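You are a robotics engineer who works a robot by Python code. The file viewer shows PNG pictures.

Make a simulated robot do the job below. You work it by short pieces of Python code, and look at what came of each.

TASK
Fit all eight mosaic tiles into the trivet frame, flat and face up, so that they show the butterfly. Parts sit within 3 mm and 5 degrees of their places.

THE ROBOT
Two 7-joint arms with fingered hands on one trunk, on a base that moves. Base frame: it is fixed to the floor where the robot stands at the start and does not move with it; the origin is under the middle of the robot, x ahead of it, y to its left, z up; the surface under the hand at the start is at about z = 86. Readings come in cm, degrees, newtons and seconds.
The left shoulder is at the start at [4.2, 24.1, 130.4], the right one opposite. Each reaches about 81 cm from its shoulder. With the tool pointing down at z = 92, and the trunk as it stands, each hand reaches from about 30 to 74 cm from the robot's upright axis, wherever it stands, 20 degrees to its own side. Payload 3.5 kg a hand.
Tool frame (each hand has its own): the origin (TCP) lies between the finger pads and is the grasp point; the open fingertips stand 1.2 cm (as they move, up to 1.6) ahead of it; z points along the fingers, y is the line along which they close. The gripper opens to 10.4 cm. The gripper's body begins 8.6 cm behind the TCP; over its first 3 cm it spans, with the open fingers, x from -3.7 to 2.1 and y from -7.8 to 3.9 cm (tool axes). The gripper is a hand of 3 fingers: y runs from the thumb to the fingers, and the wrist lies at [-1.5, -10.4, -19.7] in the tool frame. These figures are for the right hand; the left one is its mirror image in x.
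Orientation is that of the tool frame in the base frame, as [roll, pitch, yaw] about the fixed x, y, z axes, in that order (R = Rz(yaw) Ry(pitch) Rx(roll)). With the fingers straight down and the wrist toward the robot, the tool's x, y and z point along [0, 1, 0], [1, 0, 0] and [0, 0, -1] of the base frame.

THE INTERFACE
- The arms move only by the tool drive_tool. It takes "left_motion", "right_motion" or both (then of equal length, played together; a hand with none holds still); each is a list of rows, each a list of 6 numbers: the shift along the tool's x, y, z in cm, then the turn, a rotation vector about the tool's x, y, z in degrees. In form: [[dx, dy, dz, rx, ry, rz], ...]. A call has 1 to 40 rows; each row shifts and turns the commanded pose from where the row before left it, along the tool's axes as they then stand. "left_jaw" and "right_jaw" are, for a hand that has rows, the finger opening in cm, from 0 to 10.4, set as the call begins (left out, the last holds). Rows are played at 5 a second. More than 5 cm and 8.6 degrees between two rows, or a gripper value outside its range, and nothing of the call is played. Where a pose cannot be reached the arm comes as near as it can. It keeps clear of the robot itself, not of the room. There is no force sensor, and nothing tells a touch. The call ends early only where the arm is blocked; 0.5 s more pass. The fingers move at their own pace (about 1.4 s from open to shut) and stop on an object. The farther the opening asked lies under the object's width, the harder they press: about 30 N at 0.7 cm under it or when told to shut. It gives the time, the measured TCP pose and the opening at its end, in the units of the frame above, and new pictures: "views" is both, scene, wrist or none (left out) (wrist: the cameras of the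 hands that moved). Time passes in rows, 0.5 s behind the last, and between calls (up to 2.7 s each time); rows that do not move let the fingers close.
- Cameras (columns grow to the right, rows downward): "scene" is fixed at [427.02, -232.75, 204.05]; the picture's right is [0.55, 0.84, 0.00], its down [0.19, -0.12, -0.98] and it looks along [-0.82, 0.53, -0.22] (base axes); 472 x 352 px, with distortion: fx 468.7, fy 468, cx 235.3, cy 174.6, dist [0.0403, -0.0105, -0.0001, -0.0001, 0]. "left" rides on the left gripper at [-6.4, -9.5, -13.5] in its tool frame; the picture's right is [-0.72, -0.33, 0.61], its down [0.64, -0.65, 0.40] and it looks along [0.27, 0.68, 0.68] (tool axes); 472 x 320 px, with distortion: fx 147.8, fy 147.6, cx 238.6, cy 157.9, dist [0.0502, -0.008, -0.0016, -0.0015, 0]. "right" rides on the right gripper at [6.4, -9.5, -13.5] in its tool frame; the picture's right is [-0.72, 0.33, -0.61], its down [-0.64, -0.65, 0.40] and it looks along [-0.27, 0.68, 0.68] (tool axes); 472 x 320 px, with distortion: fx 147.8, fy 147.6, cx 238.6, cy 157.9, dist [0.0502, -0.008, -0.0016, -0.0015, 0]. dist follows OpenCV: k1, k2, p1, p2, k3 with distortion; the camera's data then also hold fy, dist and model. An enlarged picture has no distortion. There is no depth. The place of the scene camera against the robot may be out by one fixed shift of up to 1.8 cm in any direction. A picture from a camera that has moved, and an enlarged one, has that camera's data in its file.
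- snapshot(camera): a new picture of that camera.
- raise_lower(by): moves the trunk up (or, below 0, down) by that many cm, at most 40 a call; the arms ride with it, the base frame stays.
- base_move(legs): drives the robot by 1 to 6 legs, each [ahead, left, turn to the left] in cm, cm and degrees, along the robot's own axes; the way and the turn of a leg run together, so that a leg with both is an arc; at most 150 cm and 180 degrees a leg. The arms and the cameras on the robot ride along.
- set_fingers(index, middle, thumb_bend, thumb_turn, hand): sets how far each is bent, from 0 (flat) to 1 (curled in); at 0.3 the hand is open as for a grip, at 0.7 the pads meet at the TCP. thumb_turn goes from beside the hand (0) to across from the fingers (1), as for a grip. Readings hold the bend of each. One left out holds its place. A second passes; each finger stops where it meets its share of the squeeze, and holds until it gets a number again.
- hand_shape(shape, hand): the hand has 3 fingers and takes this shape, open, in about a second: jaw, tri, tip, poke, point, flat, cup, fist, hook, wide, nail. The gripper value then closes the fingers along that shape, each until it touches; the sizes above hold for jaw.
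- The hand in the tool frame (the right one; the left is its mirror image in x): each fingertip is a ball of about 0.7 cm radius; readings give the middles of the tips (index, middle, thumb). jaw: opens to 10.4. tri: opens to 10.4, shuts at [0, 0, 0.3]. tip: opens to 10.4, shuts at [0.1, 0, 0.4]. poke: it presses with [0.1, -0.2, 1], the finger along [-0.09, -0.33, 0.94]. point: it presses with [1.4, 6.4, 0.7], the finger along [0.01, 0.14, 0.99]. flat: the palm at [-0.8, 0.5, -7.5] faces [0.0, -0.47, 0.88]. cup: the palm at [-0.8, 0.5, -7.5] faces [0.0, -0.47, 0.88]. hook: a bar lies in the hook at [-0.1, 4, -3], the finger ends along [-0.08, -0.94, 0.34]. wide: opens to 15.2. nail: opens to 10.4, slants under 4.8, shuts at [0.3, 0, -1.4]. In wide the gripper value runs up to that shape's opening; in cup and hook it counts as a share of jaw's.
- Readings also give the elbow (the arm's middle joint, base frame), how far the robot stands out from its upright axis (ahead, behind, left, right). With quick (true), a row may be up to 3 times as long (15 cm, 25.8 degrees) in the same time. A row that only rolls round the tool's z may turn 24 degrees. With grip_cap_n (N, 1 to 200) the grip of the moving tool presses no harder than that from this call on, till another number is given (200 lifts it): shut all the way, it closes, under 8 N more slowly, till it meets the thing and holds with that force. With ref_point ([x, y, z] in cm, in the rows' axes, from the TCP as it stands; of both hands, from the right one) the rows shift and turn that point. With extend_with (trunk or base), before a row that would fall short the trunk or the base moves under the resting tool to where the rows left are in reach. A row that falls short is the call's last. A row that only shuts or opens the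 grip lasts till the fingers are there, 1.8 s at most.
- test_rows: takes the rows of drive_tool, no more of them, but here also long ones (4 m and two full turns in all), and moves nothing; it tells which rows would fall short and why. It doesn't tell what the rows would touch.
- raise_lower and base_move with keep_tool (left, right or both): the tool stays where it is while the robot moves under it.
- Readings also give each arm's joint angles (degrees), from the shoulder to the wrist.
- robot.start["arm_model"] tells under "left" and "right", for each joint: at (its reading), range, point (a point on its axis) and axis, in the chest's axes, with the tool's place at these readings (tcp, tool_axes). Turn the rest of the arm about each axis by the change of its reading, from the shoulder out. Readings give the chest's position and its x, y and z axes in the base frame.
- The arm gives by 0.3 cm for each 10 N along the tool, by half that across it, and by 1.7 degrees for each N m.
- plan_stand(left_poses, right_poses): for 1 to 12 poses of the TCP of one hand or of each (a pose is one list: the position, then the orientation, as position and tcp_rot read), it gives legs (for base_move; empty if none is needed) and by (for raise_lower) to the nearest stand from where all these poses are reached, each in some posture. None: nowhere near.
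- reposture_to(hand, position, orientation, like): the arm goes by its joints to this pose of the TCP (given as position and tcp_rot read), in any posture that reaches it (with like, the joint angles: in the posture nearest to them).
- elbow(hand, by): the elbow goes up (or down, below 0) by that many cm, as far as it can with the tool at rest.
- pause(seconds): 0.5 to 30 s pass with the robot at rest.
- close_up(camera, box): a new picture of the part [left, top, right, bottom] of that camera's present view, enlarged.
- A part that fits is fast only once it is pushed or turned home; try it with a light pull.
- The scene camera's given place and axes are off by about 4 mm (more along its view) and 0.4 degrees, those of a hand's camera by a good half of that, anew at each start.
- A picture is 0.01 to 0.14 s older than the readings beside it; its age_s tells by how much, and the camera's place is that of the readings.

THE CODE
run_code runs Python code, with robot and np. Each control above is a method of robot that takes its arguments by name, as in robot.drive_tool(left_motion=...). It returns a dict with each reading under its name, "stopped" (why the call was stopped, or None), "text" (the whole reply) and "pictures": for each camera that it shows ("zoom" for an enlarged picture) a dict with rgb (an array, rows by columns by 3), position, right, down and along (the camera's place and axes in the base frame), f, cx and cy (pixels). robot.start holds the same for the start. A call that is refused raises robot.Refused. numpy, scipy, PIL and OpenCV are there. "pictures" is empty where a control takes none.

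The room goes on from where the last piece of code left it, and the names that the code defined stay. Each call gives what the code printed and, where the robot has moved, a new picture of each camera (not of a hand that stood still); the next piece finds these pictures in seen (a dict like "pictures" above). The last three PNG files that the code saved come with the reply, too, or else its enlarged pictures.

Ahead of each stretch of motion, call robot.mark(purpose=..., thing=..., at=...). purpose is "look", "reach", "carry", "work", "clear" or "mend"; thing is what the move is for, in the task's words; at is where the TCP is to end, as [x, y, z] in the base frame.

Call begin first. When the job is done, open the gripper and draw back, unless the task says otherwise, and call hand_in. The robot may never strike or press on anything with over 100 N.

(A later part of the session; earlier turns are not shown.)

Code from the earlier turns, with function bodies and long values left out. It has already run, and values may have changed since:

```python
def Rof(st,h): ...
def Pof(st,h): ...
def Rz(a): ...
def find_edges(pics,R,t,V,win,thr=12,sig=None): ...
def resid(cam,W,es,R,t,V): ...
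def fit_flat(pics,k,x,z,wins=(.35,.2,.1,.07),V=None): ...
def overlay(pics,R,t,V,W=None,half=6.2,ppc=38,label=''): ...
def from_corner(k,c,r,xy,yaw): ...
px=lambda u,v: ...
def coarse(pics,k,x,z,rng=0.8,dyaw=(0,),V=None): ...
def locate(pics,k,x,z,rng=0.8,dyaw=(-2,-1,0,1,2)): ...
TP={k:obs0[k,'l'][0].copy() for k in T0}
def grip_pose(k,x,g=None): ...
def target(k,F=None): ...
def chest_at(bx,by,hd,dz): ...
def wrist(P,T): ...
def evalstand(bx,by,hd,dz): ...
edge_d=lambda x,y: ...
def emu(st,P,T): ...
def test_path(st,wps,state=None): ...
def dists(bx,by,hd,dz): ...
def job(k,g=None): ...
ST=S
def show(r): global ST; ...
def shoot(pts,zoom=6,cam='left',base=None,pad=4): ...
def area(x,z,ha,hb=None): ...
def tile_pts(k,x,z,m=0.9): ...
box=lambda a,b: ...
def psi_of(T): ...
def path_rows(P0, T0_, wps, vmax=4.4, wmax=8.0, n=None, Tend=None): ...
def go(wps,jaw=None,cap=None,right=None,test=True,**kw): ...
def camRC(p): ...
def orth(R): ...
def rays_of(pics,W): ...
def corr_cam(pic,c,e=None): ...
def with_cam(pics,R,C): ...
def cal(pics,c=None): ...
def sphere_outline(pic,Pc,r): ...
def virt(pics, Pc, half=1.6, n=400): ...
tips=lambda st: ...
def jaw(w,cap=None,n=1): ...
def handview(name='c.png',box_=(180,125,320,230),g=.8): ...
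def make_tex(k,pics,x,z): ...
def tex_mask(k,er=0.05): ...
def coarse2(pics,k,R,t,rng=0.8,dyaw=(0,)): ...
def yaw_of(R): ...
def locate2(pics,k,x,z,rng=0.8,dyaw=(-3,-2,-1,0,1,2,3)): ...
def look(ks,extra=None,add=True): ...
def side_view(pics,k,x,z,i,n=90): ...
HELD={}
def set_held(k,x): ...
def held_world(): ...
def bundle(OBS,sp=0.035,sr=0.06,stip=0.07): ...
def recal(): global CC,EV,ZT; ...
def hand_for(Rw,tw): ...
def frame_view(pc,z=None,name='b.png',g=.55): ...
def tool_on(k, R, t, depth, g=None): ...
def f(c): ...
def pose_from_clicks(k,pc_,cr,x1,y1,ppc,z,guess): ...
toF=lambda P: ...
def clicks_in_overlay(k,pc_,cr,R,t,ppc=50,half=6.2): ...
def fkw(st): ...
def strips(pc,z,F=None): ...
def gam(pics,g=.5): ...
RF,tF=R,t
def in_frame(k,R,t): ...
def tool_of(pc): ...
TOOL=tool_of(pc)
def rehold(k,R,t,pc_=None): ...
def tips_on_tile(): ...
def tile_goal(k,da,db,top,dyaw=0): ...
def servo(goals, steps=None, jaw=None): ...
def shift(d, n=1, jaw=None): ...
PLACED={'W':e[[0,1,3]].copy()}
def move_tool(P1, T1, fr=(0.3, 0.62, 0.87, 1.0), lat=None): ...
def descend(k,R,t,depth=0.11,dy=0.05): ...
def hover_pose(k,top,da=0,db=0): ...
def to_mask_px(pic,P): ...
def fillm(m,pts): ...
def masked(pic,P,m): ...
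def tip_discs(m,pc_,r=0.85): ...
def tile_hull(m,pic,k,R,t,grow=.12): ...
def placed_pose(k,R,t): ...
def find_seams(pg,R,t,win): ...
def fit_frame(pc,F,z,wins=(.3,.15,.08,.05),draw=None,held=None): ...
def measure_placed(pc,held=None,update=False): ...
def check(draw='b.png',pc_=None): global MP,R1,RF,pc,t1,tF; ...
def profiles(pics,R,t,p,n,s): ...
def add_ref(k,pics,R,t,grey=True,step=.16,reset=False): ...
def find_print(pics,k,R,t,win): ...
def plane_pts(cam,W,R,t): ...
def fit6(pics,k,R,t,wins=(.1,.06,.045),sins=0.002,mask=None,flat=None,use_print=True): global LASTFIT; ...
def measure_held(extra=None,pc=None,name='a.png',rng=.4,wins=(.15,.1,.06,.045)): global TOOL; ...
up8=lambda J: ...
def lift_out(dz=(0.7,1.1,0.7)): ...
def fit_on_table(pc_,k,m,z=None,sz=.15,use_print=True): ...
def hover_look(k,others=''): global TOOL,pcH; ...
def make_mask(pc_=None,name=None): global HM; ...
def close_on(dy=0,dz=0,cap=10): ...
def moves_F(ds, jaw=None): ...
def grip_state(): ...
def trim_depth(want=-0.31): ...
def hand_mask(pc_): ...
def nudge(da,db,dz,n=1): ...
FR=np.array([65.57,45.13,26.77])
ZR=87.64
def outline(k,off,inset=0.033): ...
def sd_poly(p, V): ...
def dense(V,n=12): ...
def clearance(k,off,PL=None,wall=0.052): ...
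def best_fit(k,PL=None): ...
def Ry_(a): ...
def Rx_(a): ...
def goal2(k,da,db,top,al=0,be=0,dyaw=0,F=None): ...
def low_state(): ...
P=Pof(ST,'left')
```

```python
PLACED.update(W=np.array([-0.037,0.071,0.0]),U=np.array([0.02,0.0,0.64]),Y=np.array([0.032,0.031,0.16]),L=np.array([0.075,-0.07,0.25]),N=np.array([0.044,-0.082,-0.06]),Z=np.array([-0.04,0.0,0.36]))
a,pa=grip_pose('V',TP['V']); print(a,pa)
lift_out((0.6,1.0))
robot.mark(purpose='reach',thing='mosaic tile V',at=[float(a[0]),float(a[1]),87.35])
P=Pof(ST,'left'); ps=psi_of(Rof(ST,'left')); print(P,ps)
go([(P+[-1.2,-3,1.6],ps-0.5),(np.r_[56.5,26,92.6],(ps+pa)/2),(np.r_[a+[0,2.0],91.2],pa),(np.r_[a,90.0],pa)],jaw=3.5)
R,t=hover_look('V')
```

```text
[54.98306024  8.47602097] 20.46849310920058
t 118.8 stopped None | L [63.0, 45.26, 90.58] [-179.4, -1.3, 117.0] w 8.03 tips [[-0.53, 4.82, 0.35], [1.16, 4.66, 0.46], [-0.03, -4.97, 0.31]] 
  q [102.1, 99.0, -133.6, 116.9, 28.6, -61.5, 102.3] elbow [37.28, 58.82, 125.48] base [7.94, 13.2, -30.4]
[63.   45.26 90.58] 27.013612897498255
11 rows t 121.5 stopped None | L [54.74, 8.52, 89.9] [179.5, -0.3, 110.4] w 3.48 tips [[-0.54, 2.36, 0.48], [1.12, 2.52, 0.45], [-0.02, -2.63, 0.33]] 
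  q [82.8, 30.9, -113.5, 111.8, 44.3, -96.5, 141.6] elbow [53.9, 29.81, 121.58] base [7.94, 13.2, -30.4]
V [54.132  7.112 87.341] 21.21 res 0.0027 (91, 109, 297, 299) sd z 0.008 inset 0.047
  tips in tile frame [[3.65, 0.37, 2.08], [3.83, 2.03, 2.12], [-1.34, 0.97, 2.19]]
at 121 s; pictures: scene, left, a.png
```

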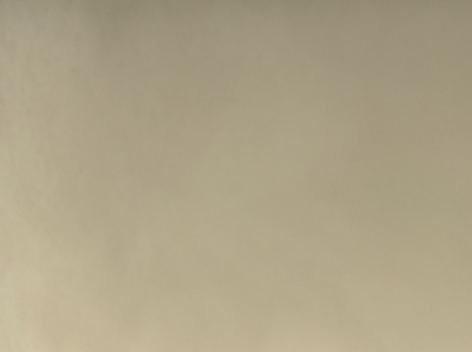

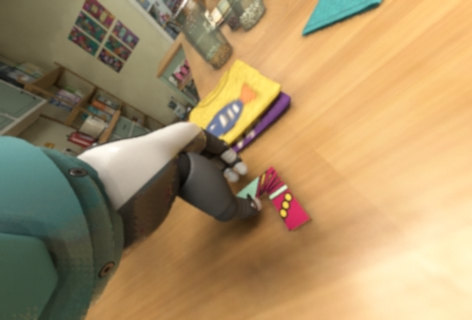

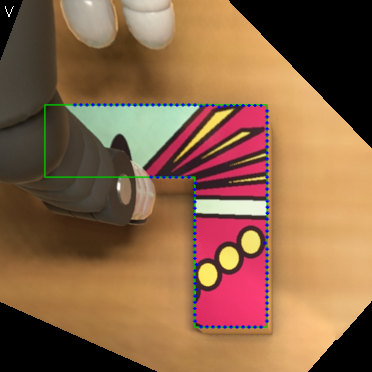

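```python
out=descend('V',R,t,depth=0.11,dy=0.05)
q=grip_state()
```

```text
[ 0.05  0.25  2.43  0.51 -0.22 -0.87] t 122.6 stopped None | L [55.17, 8.56, 87.31] [179.8, 0.1, 110.9] w 3.48 tips [[-0.54, 2.36, 0.48], [1.12, 2.52, 0.45], [-0.02, -2.63, 0.33]] 
  q [79.7, 30.3, -114.2, 108.4, 41.7, -94.0, 142.0] elbow [53.7, 29.8, 119.92] base [7.94, 13.2, -30.4]
held V t [54.234  7.181 87.122] yaw 21.29 normal [-0.01 -0.14] | slip (tool) [ 0.028  0.077 -0.049] [0.22 0.1  0.39] | res 0.003 (84, 100, 308, 311) sd [0.072 0.085 0.035 0.005 0.006 0.012] score 0.73
  tips in tile frame [[3.84, 0.4, -0.41], [4.01, 2.06, -0.39], [-1.15, 0.96, -0.27]]
  depths (nominal tips) [-0.32 -0.33 -0.24]
at 123 s; pictures: scene, left, a.png
```

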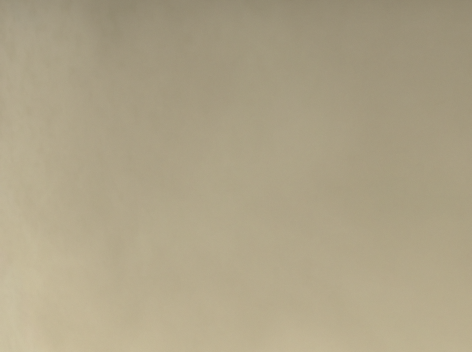

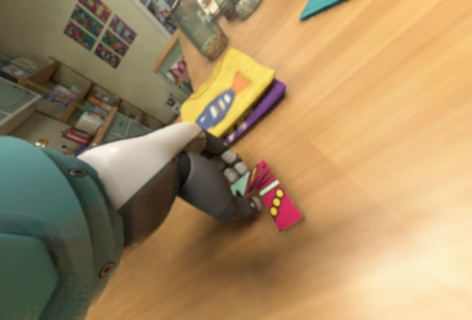

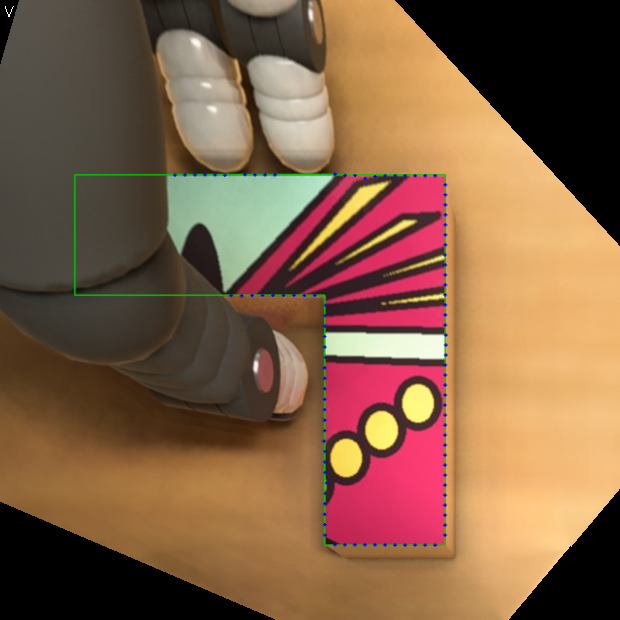

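```python
out=close_on(0.12,0); q=grip_state()
```

```text
t 123.9 stopped None | L [55.15, 8.56, 87.31] [179.9, 0.1, 110.9] w 2.06 tips [[-0.58, 1.69, 0.43], [1.13, 1.71, 0.41], [-0.06, -1.81, 0.29]] 
  q [79.7, 30.3, -114.2, 108.4, 41.7, -93.9, 142.0] elbow [53.7, 29.8, 119.92] base [7.94, 13.2, -30.4]
held V t [54.177  7.103 87.129] yaw 23.68 normal [ 0.33 -0.09] | slip (tool) [-0.063  0.053 -0.012] [0.09 0.29 2.4 ] | res 0.0029 (68, 83, 279, 283) sd [0.099 0.129 0.055 0.008 0.008 0.016] score 0.64
  tips in tile frame [[3.25, 0.3, -0.36], [3.35, 2.0, -0.35], [-0.22, 0.99, -0.25]]
  depths (nominal tips) [-0.32 -0.33 -0.26]
at 124 s; pictures: scene, left, c.png, a.png
```

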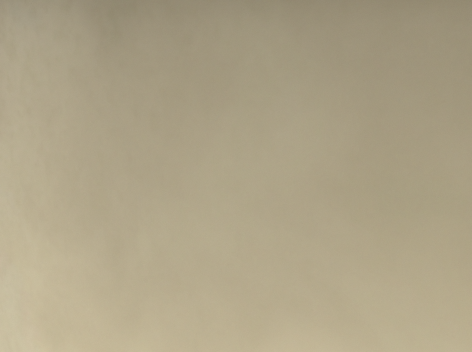

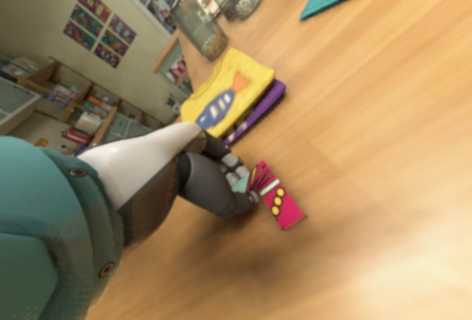

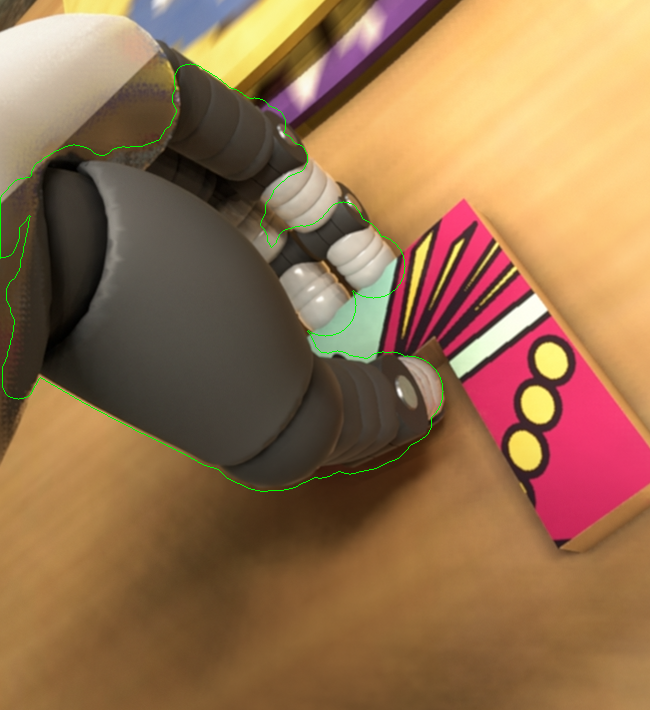

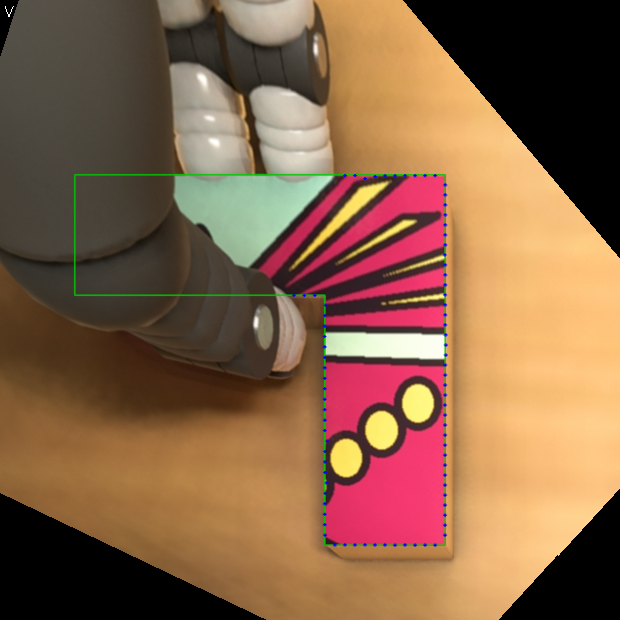

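```python
F0=(Rz(26.8),np.r_[FR[0],FR[1]+0.02,ZR])
P1,T1=hand_for(*goal2('V',-0.03,0.0,2.8,-3.5,F=F0))
P=Pof(ST,'left'); ps=psi_of(Rof(ST,'left')); pb=psi_of(T1); print(P,ps,P1,pb)
robot.mark(purpose='carry',thing='mosaic tile V into the trivet frame',at=[float(P1[0]),float(P1[1]),89.5])
wps=[(P+[0,0,0.8],ps),(P+[0,1.5,3.6],ps),(np.r_[58.5,27,92.6],(ps+pb)/2),(P1+[-1.2,-2.5,1.1],pb),(P1,pb)]
go(wps,Tend=T1,vmax=4.0)
e=check(); low_state(); q=grip_state()
```

```text
[55.15  8.56 87.31] 20.90017453301381 [68.42996067 45.14899678 90.59067953] 24.00215665607467
13 rows t 127.1 stopped None | L [68.53, 45.24, 90.36] [176.4, 0.4, 114.2] w 1.95 tips [[-0.62, 1.63, 0.45], [1.03, 1.49, 0.42], [-0.06, -1.81, 0.29]] 
  q [86.9, 91.8, -120.5, 107.2, 26.3, -53.5, 105.8] elbow [40.7, 57.02, 126.11] base [7.94, 13.2, -30.4]
held V t [67.493 43.661 90.094] yaw 25.53 normal [-2.88 -1.83] | slip (tool) [ 0.011 -0.055  0.059] [ 0.55 -0.17 -1.41] | res 0.0033 (63, 83, 279, 282) sd [0.103 0.135 0.063 0.008 0.009 0.015] score 0.62
frame [65.553 45.09  87.636] 26.65 [0.02 0.03] [[(50, 0.0), (62, 0.0), None, (73, -0.002)], [None, None, None, None], [None, None, None, (8, 0.0)], array([0.068, 0.065, 0.042, 0.019, 0.007, 0.011])]
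   placed W up -0.035 left 0.068 yaw 0.04 was [-0.037  0.071  0.   ] n 115 res 0.006 sd [0.035 0.001 0.004]
   placed U up 0.019 left 0.009 yaw 0.65 was [0.02 0.   0.64] n 123 res 0.003 sd [0.026 0.001 0.002]
   placed Y up 0.030 left 0.023 yaw 0.17 was [0.032 0.031 0.16 ] n 117 res 0.004 sd [0.031 0.002 0.005]
   placed L up 0.072 left -0.064 yaw 0.30 was [ 0.075 -0.07   0.25 ] n 96 res 0.003 sd [0.038 0.004 0.002]
   placed N up 0.043 left -0.078 yaw -0.04 was [ 0.044 -0.082 -0.06 ] n 137 res 0.003 sd [0.024 0.002 0.001]
   placed Z up -0.024 left 0.036 yaw 0.15 was [-0.04  0.    0.36] n 102 res 0.003 sd [0.039 0.001 0.003]
>> V up 0.092 left 0.102 top 2.458 yaw -1.13 tilt -3.42 -0.37
   corner col 6 row 1: up +0.104 left +0.057  over tile tops +0.81
   corner col 3 row 1: up +0.247 left +0.055  over tile tops +0.86
   corner col 3 row 2: up +0.252 left +0.103  over tile tops +0.72
   corner col 5 row 2: up +0.156 left +0.104  over tile tops +0.68
   corner col 5 row 4: up +0.165 left +0.202  over tile tops +0.38
   corner col 6 row 4: up +0.119 left +0.203  over tile tops +0.36
  depths (nominal tips) [-0.28 -0.3  -0.21]
at 127 s; pictures: scene, left, a.png, b.png
```

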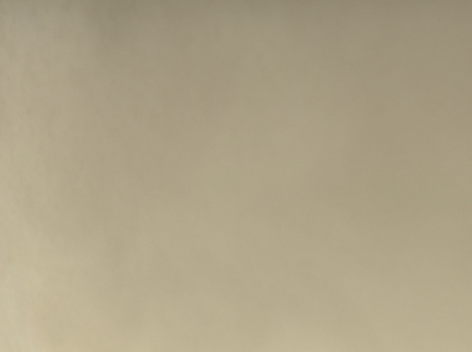

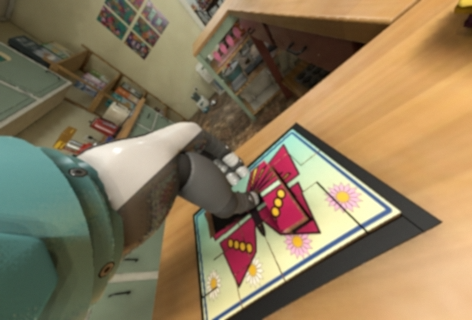

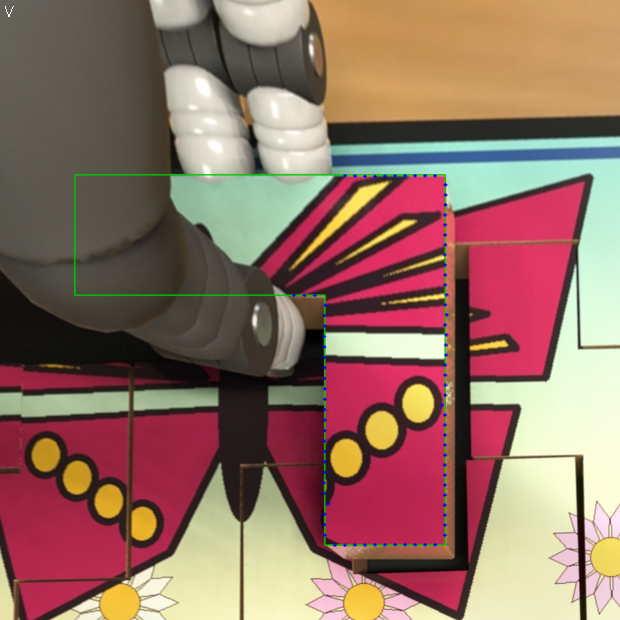

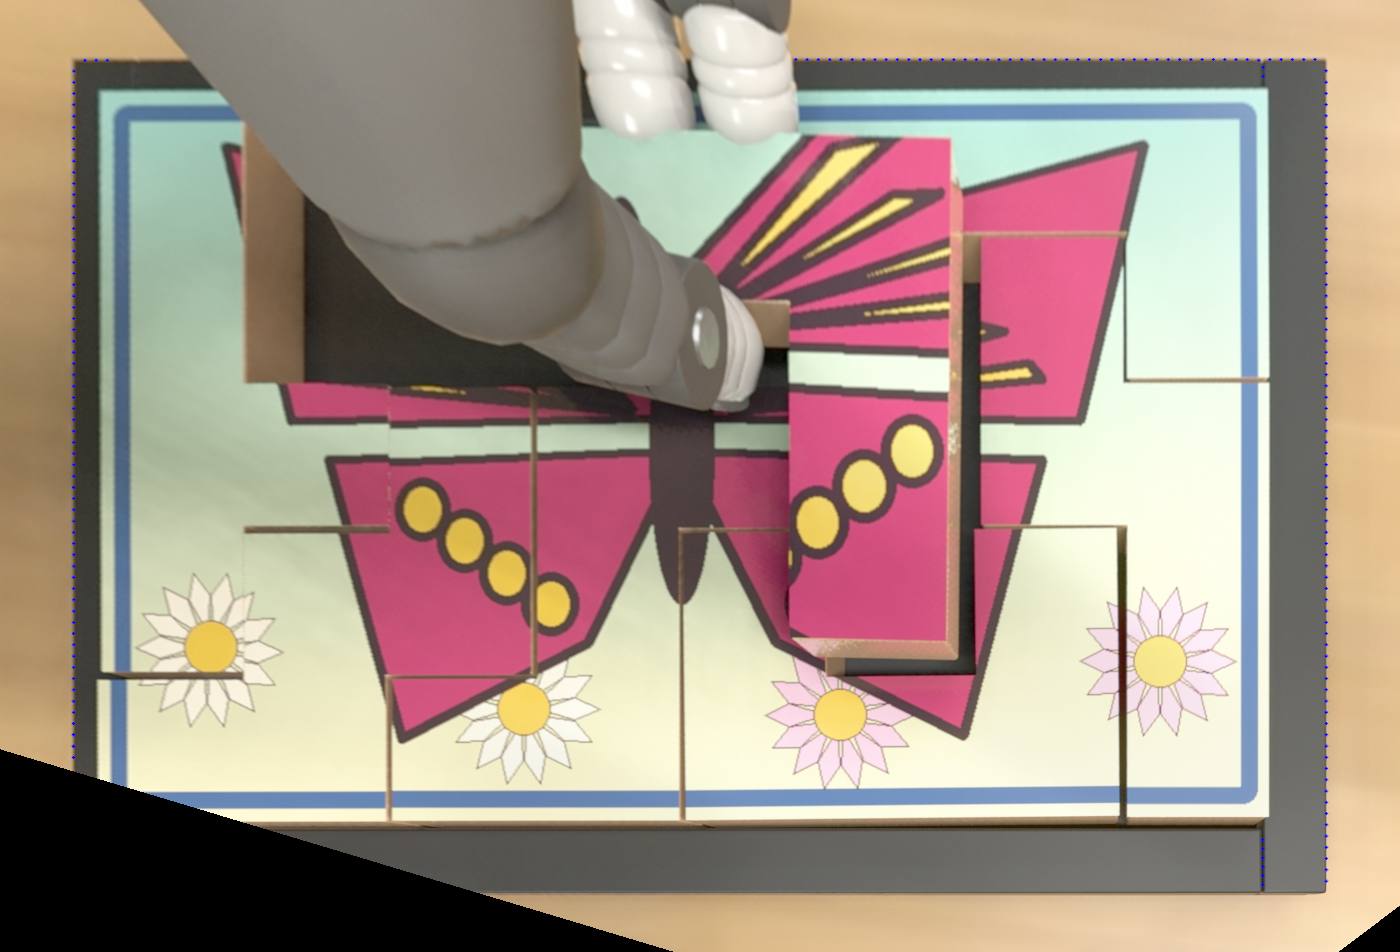

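```python
PLACED.update(Z=np.array([-0.024,0.036,0.15]),U=np.array([0.02,0.005,0.65]),Y=np.array([0.03,0.023,0.17]))
servo([goal2('V',-0.02,0.0,2.3,-4.5,0.37,0.1)],steps=[1])
e=check(); low_state(); q=grip_state()
```

```text
1 rows [-0.07 -0.14  0.12 -1.09  0.05 -1.22] t 127.7 stopped None | L [68.33, 45.25, 90.31] [175.2, 0.3, 115.2] w 1.95 tips [[-0.62, 1.63, 0.45], [1.03, 1.49, 0.42], [-0.06, -1.81, 0.29]] 
  q [86.5, 91.4, -120.9, 108.2, 24.2, -55.4, 108.7] elbow [40.77, 56.96, 126.51] base [7.94, 13.2, -30.4]
held V t [67.412 43.581 90.156] yaw 26.64 normal [-3.92 -2.54] | slip (tool) [ 0.001 -0.003 -0.001] [ 0.03  0.04 -0.02] | res 0.0034 (64, 83, 278, 282) sd [0.104 0.134 0.064 0.009 0.009 0.015] score 0.64
frame [65.635 45.102 87.768] 26.77 [-0.02 -0.02] [[(48, 0.001), (64, 0.0), None, (73, -0.0)], [None, None, None, None], [None, None, None, (7, -0.0)], array([0.071, 0.065, 0.044, 0.021, 0.008, 0.012])]
   placed W up -0.038 left 0.061 yaw 0.07 was [-0.037  0.071  0.   ] n 119 res 0.006 sd [0.033 0.001 0.004]
   placed U up 0.016 left 0.004 yaw 0.66 was [0.02  0.005 0.65 ] n 112 res 0.003 sd [0.026 0.001 0.002]
   placed Y up 0.028 left 0.023 yaw 0.22 was [0.03  0.023 0.17 ] n 113 res 0.004 sd [0.032 0.002 0.005]
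   placed L up 0.069 left -0.067 yaw 0.31 was [ 0.075 -0.07   0.25 ] n 97 res 0.004 sd [0.038 0.004 0.002]
   placed N up 0.040 left -0.081 yaw -0.06 was [ 0.044 -0.082 -0.06 ] n 137 res 0.003 sd [0.024 0.002 0.001]
   placed Z up -0.026 left 0.031 yaw 0.15 was [-0.024  0.036  0.15 ] n 100 res 0.003 sd [0.039 0.001 0.003]
>> V up -0.097 left 0.092 top 2.388 yaw -0.13 tilt -4.61 -0.49
   corner col 6 row 1: up -0.016 left +0.096  over tile tops +0.79
   corner col 3 row 1: up -0.005 left +0.095  over tile tops +0.86
   corner col 3 row 2: up +0.003 left +0.101  over tile tops +0.66
   corner col 5 row 2: up -0.005 left +0.101  over tile tops +0.62
   corner col 5 row 4: up +0.012 left +0.112  over tile tops +0.21
   corner col 6 row 4: up +0.008 left +0.113  over tile tops +0.19
  depths (nominal tips) [-0.27 -0.3  -0.21]
at 128 s; pictures: scene, a.png, b.png
```

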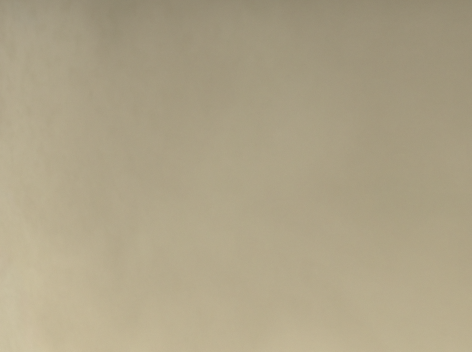

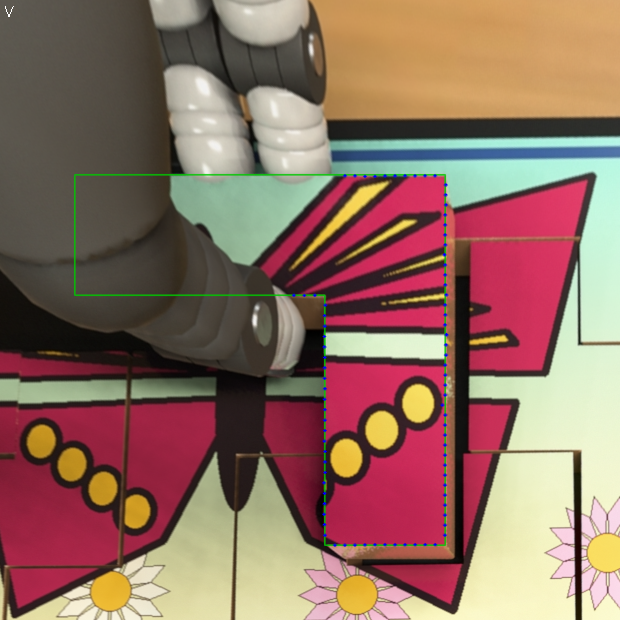

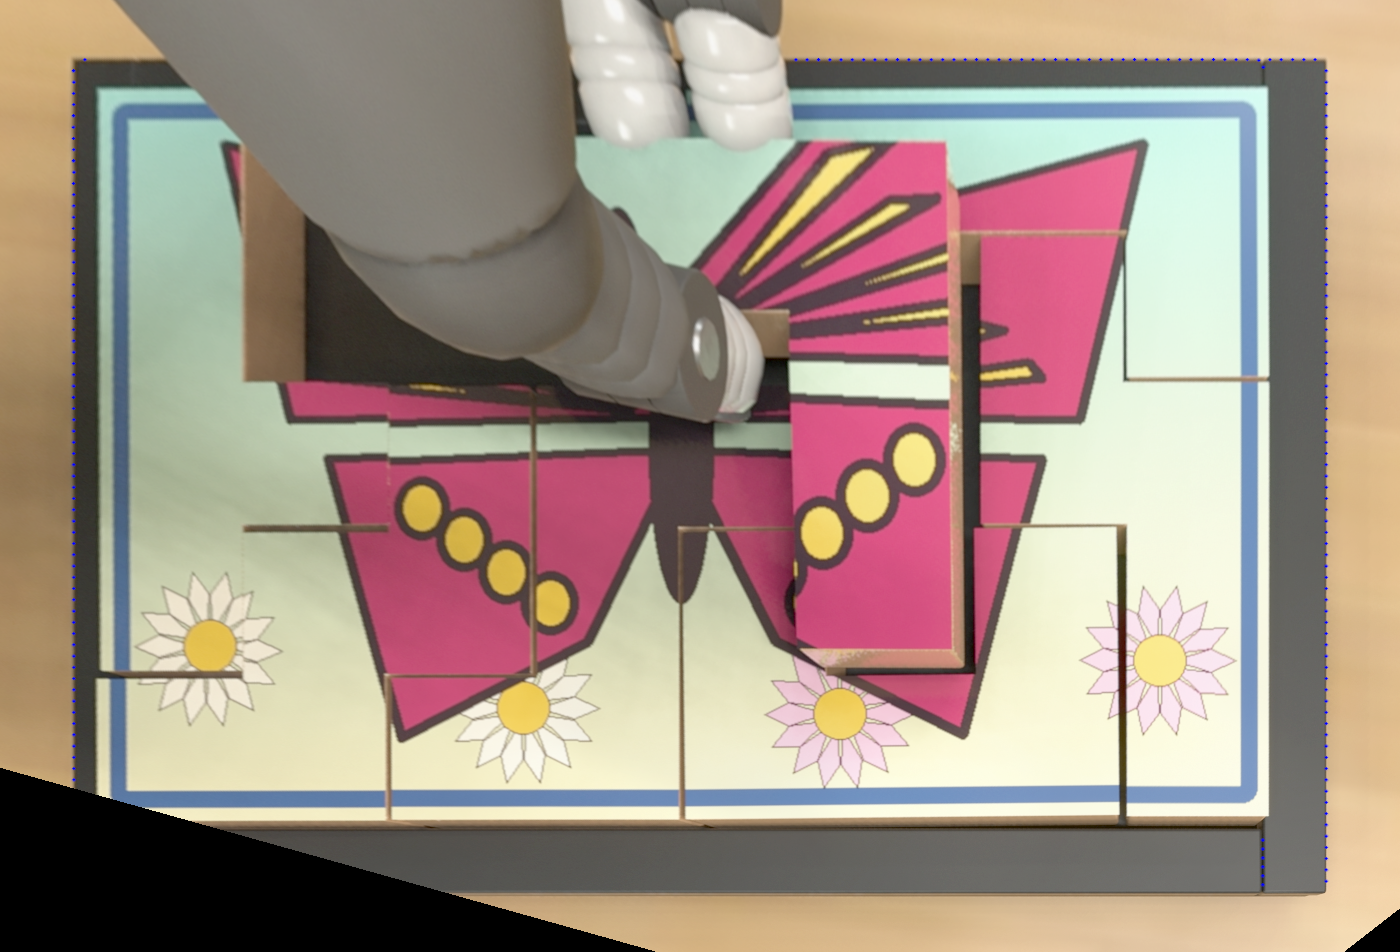

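```python
nudge(0.04,-0.09,-0.12)
e=check(); low_state()
```

```text
t 128.1 stopped None | L [68.23, 45.2, 90.13] [175.2, 0.2, 115.2] w 1.95 tips [[-0.62, 1.63, 0.45], [1.03, 1.49, 0.42], [-0.06, -1.81, 0.29]] 
  q [86.3, 91.1, -121.0, 108.1, 24.0, -55.4, 109.1] elbow [41.19, 56.97, 126.02] base [7.94, 13.2, -30.4]
held V t [67.368 43.509 89.852] yaw 26.48 normal [-3.81 -2.56] | slip (tool) [0.    0.001 0.004] [ 0.02 -0.02 -0.01] | res 0.0034 (64, 83, 279, 282) sd [0.104 0.134 0.064 0.009 0.009 0.015] score 0.63
frame [65.619 45.132 87.628] 26.68 [ 0.02 -0.  ] [[(48, -0.0), (64, 0.0), None, (73, -0.001)], [None, None, None, None], [None, None, None, (7, 0.0)], array([0.072, 0.065, 0.044, 0.021, 0.008, 0.012])]
   placed W up -0.029 left 0.059 yaw 0.07 was [-0.037  0.071  0.   ] n 118 res 0.007 sd [0.034 0.001 0.004]
   placed U up 0.027 left 0.001 yaw 0.65 was [0.02  0.005 0.65 ] n 102 res 0.003 sd [0.025 0.001 0.002]
   placed Y up 0.038 left 0.022 yaw 0.20 was [0.03  0.023 0.17 ] n 113 res 0.004 sd [0.033 0.002 0.005]
   placed L up 0.072 left -0.066 yaw 0.31 was [ 0.075 -0.07   0.25 ] n 96 res 0.004 sd [0.038 0.004 0.002]
   placed N up 0.050 left -0.083 yaw -0.05 was [ 0.044 -0.082 -0.06 ] n 137 res 0.003 sd [0.024 0.002 0.001]
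   placed Z up -0.016 left 0.028 yaw 0.17 was [-0.024  0.036  0.15 ] n 99 res 0.003 sd [0.041 0.001 0.003]
>> V up -0.166 left 0.015 top 2.224 yaw -0.20 tilt -4.57 -0.57
   corner col 6 row 1: up -0.089 left +0.017  over tile tops +0.62
   corner col 3 row 1: up -0.069 left +0.017  over tile tops +0.70
   corner col 3 row 2: up -0.061 left +0.025  over tile tops +0.50
   corner col 5 row 2: up -0.075 left +0.026  over tile tops +0.45
   corner col 5 row 4: up -0.059 left +0.043  over tile tops +0.05
   corner col 6 row 4: up -0.066 left +0.043  over tile tops +0.03
at 128 s; pictures: scene, a.png, b.png
```

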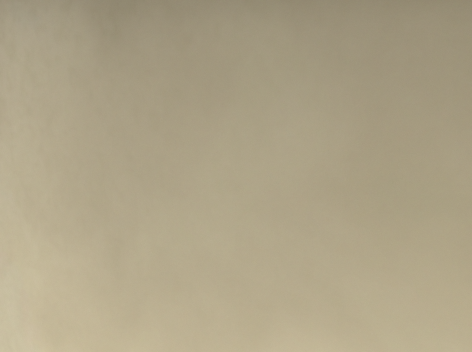

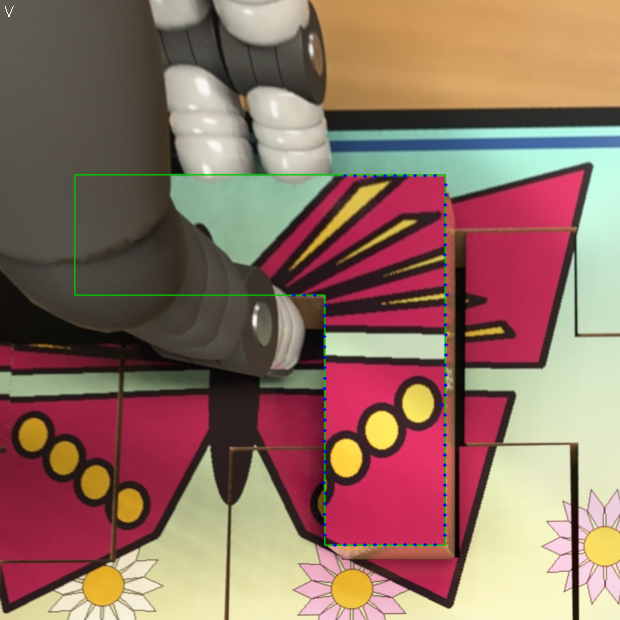

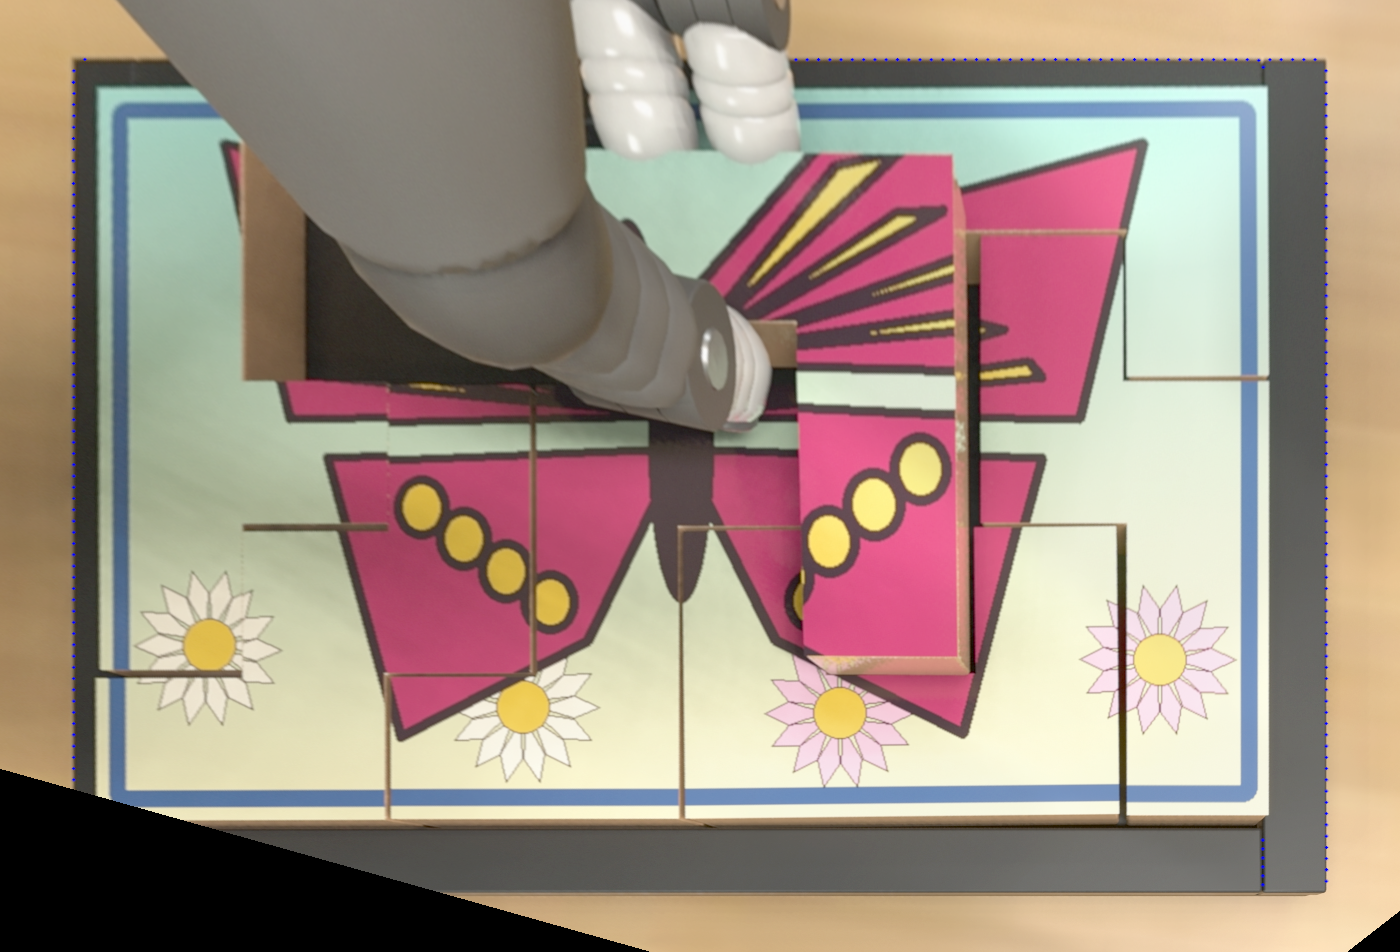

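```python
M=TOOL[1].T@RF
rows=[[float(v) for v in M@np.array(d)]+[0,0,0] for d in [(0.15,-0.025,0.0),(0,0,-0.14),(0,0,-0.16)]]
r=robot.drive_tool(left_motion=rows); show(r)
e=check(); low_state(); q=grip_state()
```

```text
t 129.1 stopped None | L [68.47, 45.22, 89.87] [175.3, 0.2, 115.2] w 1.95 tips [[-0.62, 1.63, 0.45], [1.03, 1.49, 0.42], [-0.06, -1.81, 0.29]] 
  q [86.1, 90.7, -121.1, 107.4, 24.0, -54.9, 109.4] elbow [40.99, 56.79, 126.21] base [7.94, 13.2, -30.4]
held V t [67.562 43.631 89.754] yaw 26.55 normal [-3.82 -2.49] | slip (tool) [0.    0.003 0.003] [-0.02 -0.04  0.01] | res 0.0033 (65, 83, 279, 282) sd [0.105 0.135 0.063 0.009 0.009 0.015] score 0.65
frame [65.62  45.203 87.727] 26.7 [0.05 0.02] [[(48, -0.0), (63, 0.0), None, (73, -0.001)], [None, None, None, None], [None, None, None, (7, 0.0)], array([0.067, 0.064, 0.044, 0.02 , 0.008, 0.011])]
   placed W up -0.028 left 0.063 yaw 0.05 was [-0.037  0.071  0.   ] n 115 res 0.006 sd [0.035 0.001 0.004]
   placed U up 0.027 left 0.004 yaw 0.66 was [0.02  0.005 0.65 ] n 103 res 0.003 sd [0.026 0.001 0.002]
   placed Y up 0.036 left 0.021 yaw 0.17 was [0.03  0.023 0.17 ] n 117 res 0.004 sd [0.033 0.002 0.005]
   placed L up 0.073 left -0.065 yaw 0.32 was [ 0.075 -0.07   0.25 ] n 96 res 0.004 sd [0.038 0.004 0.002]
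   placed N up 0.052 left -0.082 yaw -0.05 was [ 0.044 -0.082 -0.06 ] n 125 res 0.003 sd [0.024 0.002 0.001]
   placed Z up -0.017 left 0.032 yaw 0.15 was [-0.024  0.036  0.15 ] n 99 res 0.003 sd [0.039 0.001 0.003]
>> V up 0.027 left -0.027 top 2.028 yaw -0.15 tilt -4.58 -0.51
   corner col 6 row 1: up +0.106 left -0.023  over tile tops +0.43
   corner col 3 row 1: up +0.120 left -0.024  over tile tops +0.50
   corner col 3 row 2: up +0.127 left -0.017  over tile tops +0.30
   corner col 5 row 2: up +0.118 left -0.017  over tile tops +0.26
   corner col 5 row 4: up +0.134 left -0.004  over tile tops -0.14
   corner col 6 row 4: up +0.130 left -0.004  over tile tops -0.16
  depths (nominal tips) [-0.27 -0.3  -0.2 ]
at 129 s; pictures: scene, a.png, b.png
```

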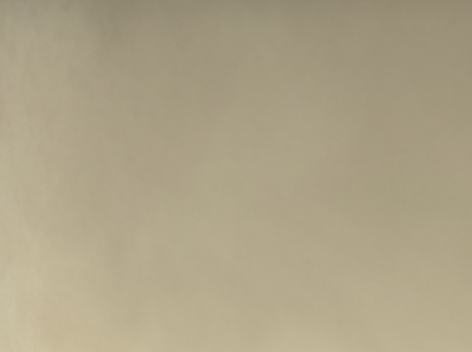

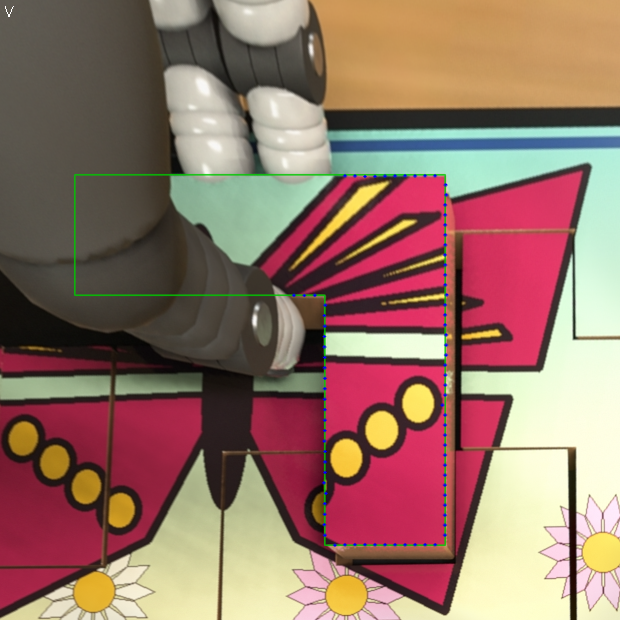

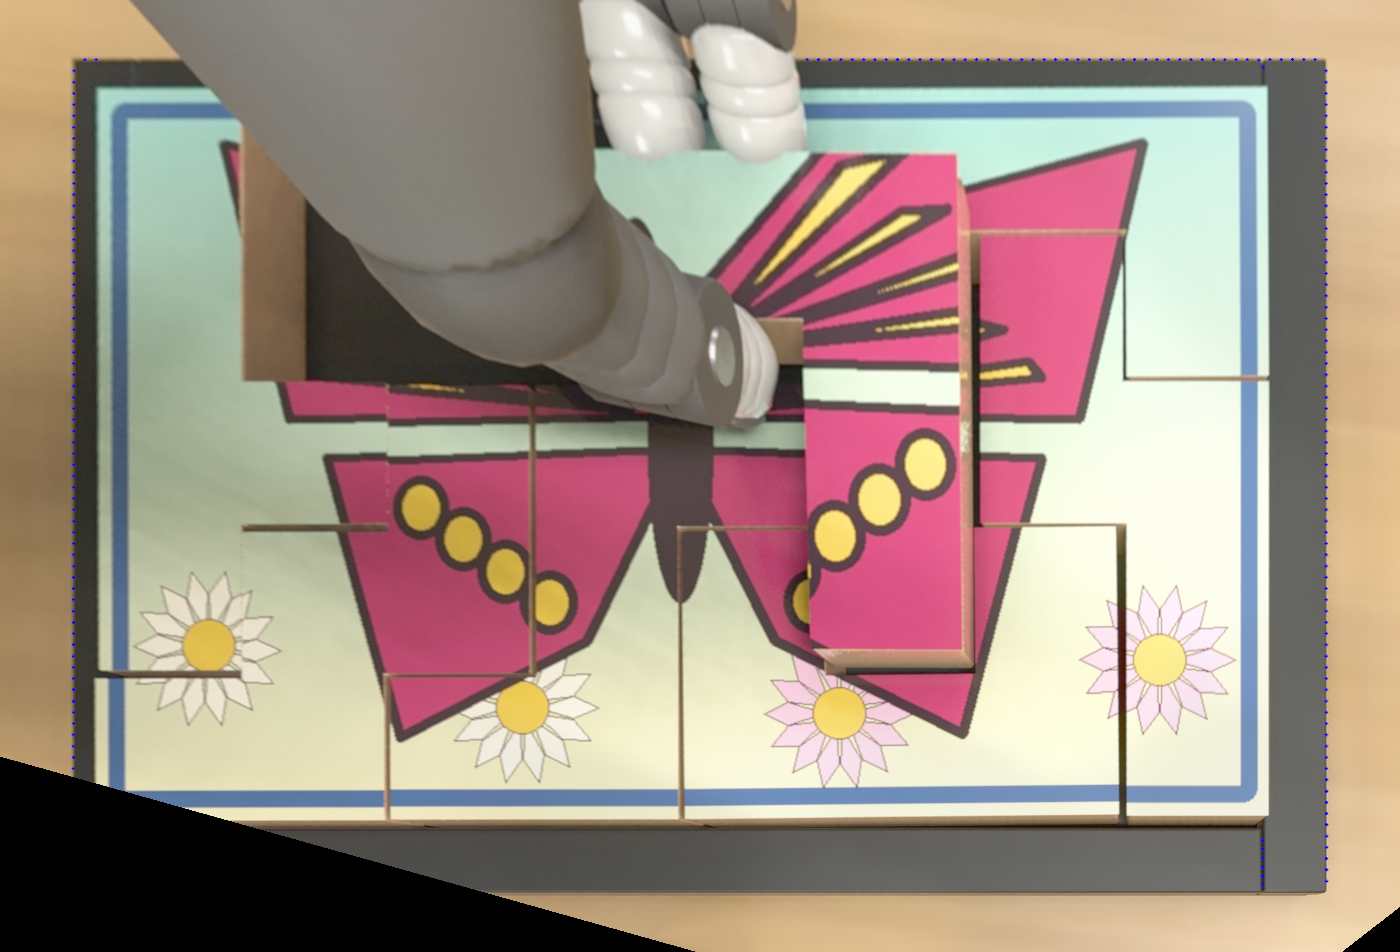

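```python
M=TOOL[1].T@RF
rows=[[float(v) for v in M@np.array(d)]+[0,0,0] for d in [(-0.05,0.005,-0.13),(-0.03,0.005,-0.13)]]
r=robot.drive_tool(left_motion=rows); show(r)
e=check(); low_state(); q=grip_state()
```

```text
t 129.9 stopped None | L [68.26, 45.13, 89.7] [175.3, 0.2, 115.2] w 2.06 tips [[-0.62, 1.63, 0.45], [1.14, 1.59, 0.32], [-0.06, -1.81, 0.29]] 
  q [85.8, 90.3, -121.3, 107.3, 23.5, -54.9, 110.2] elbow [41.23, 56.59, 126.04] base [7.94, 13.2, -30.4]
held V t [67.418 43.397 89.395] yaw 27.4 normal [-3.38 -3.75] | slip (tool) [-0.002  0.013 -0.014] [ 1.29 -0.17  0.81] | res 0.0034 (57, 83, 279, 282) sd [0.106 0.134 0.066 0.009 0.009 0.016] score 0.62
frame [65.544 45.058 87.623] 26.75 [0.04 0.  ] [[(48, -0.0), (63, -0.0), None, (73, -0.001)], [None, None, None, None], [None, None, None, (7, 0.0)], array([0.066, 0.063, 0.044, 0.02 , 0.008, 0.011])]
   placed W up -0.027 left 0.057 yaw 0.02 was [-0.037  0.071  0.   ] n 117 res 0.007 sd [0.035 0.001 0.004]
   placed U up 0.031 left -0.034 yaw 0.47 was [0.02  0.005 0.65 ] n 103 res 0.003 sd [0.025 0.001 0.002]
   placed Y up 0.039 left 0.019 yaw 0.17 was [0.03  0.023 0.17 ] n 115 res 0.005 sd [0.034 0.002 0.005]
   placed L up 0.072 left -0.066 yaw 0.30 was [ 0.075 -0.07   0.25 ] n 96 res 0.004 sd [0.038 0.004 0.002]
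   placed N up 0.053 left -0.085 yaw -0.07 was [ 0.044 -0.082 -0.06 ] n 114 res 0.004 sd [0.025 0.002 0.001]
   placed Z up -0.015 left 0.026 yaw 0.19 was [-0.024  0.036  0.15 ] n 100 res 0.004 sd [0.042 0.001 0.003]
>> V up -0.076 left -0.077 top 1.773 yaw 0.65 tilt -4.75 -1.81
   corner col 6 row 1: up +0.049 left -0.008  over tile tops +0.13
   corner col 3 row 1: up -0.055 left -0.012  over tile tops +0.35
   corner col 3 row 2: up -0.046 left -0.040  over tile tops +0.15
   corner col 5 row 2: up +0.023 left -0.037  over tile tops -0.00
   corner col 5 row 4: up +0.041 left -0.093  over tile tops -0.42
   corner col 6 row 4: up +0.075 left -0.092  over tile tops -0.49
  depths (nominal tips) [-0.3  -0.37 -0.24]
at 130 s; pictures: scene, a.png, b.png
```

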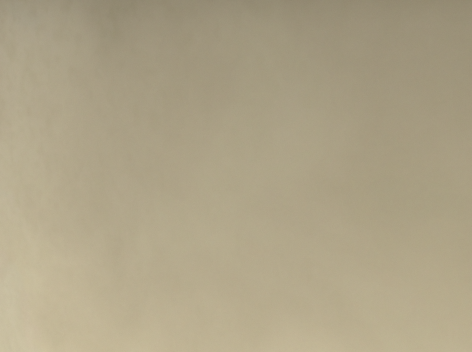

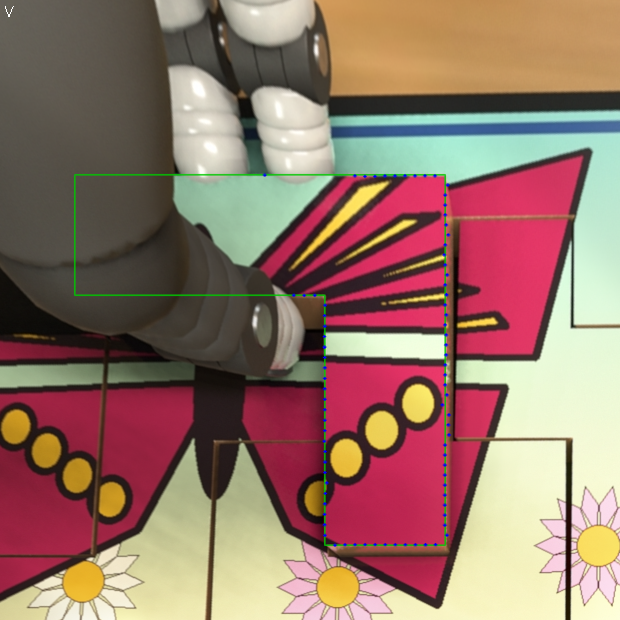

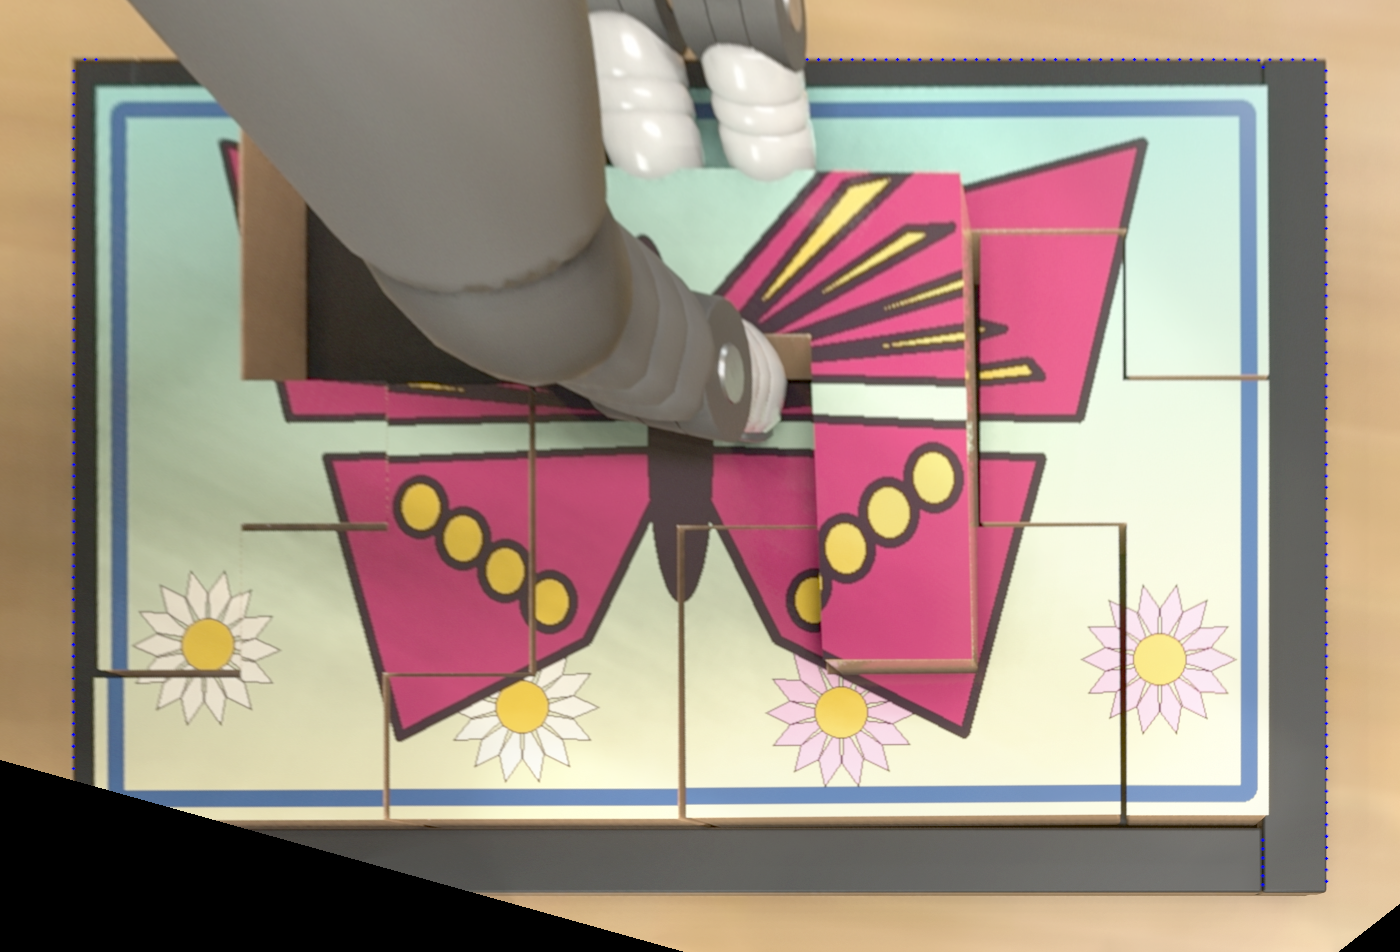

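```python
P=Pof(ST,'left'); robot.mark(purpose='clear',thing='let go of mosaic tile V',at=[float(v) for v in P])
moves_F([(0.04,0.015,0.0)],jaw=3.2)
Rg,tg=goal2('V',0.03,-0.03,0.66,0,0,0.3); HELD.update(R=TOOL[1].T@Rg,t=TOOL[1].T@(tg-TOOL[0]))
e=check(); low_state()
```

```text
t 131.1 stopped None | L [68.36, 45.13, 89.77] [175.3, 0.2, 115.2] w 3.24 tips [[-0.6, 2.22, 0.49], [1.21, 2.14, 0.35], [-0.02, -2.5, 0.26]] 
  q [85.8, 90.4, -121.2, 107.1, 23.7, -54.7, 109.9] elbow [41.23, 56.59, 126.04] base [7.94, 13.2, -30.4]
held V t [67.475 43.672 88.289] yaw 27.54 normal [ 0.37 -0.  ] | slip (tool) [ 0.044 -0.167 -0.085] [0.24 0.32 0.52] | res 0.0036 (68, 99, 281, 288) sd [0.08  0.103 0.044 0.007 0.009 0.016] score 0.6
frame [65.655 45.189 87.52 ] 26.71 [-0.    0.03] [[(50, 0.0), (63, -0.0), None, (73, -0.0)], [None, None, None, None], [None, None, None, (7, -0.001)], array([0.063, 0.063, 0.043, 0.019, 0.008, 0.011])]
   placed W up -0.036 left 0.062 yaw 0.02 was [-0.037  0.071  0.   ] n 110 res 0.007 sd [0.036 0.001 0.004]
   placed U up 0.019 left -0.028 yaw 0.62 was [0.02  0.005 0.65 ] n 104 res 0.003 sd [0.025 0.001 0.002]
   placed Y up 0.030 left 0.020 yaw 0.18 was [0.03  0.023 0.17 ] n 116 res 0.004 sd [0.032 0.002 0.005]
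   placed L up 0.085 left -0.064 yaw 0.23 was [ 0.075 -0.07   0.25 ] n 99 res 0.004 sd [0.038 0.004 0.002]
   placed N up 0.044 left -0.083 yaw -0.08 was [ 0.044 -0.082 -0.06 ] n 116 res 0.003 sd [0.025 0.002 0.001]
   placed Z up -0.026 left 0.034 yaw 0.20 was [-0.024  0.036  0.15 ] n 101 res 0.004 sd [0.042 0.002 0.003]
>> V up -0.057 left 0.077 top 0.768 yaw 0.83 tilt 0.33 -0.19
   corner col 6 row 1: up -0.024 left +0.121  over tile tops -1.05
   corner col 3 row 1: up -0.132 left +0.120  over tile tops -1.03
   corner col 3 row 2: up -0.132 left +0.085  over tile tops -1.01
   corner col 5 row 2: up -0.059 left +0.085  over tile tops -1.03
   corner col 5 row 4: up -0.059 left +0.013  over tile tops -1.00
   corner col 6 row 4: up -0.023 left +0.013  over tile tops -1.01
at 131 s; pictures: scene, left, a.png, b.png
```

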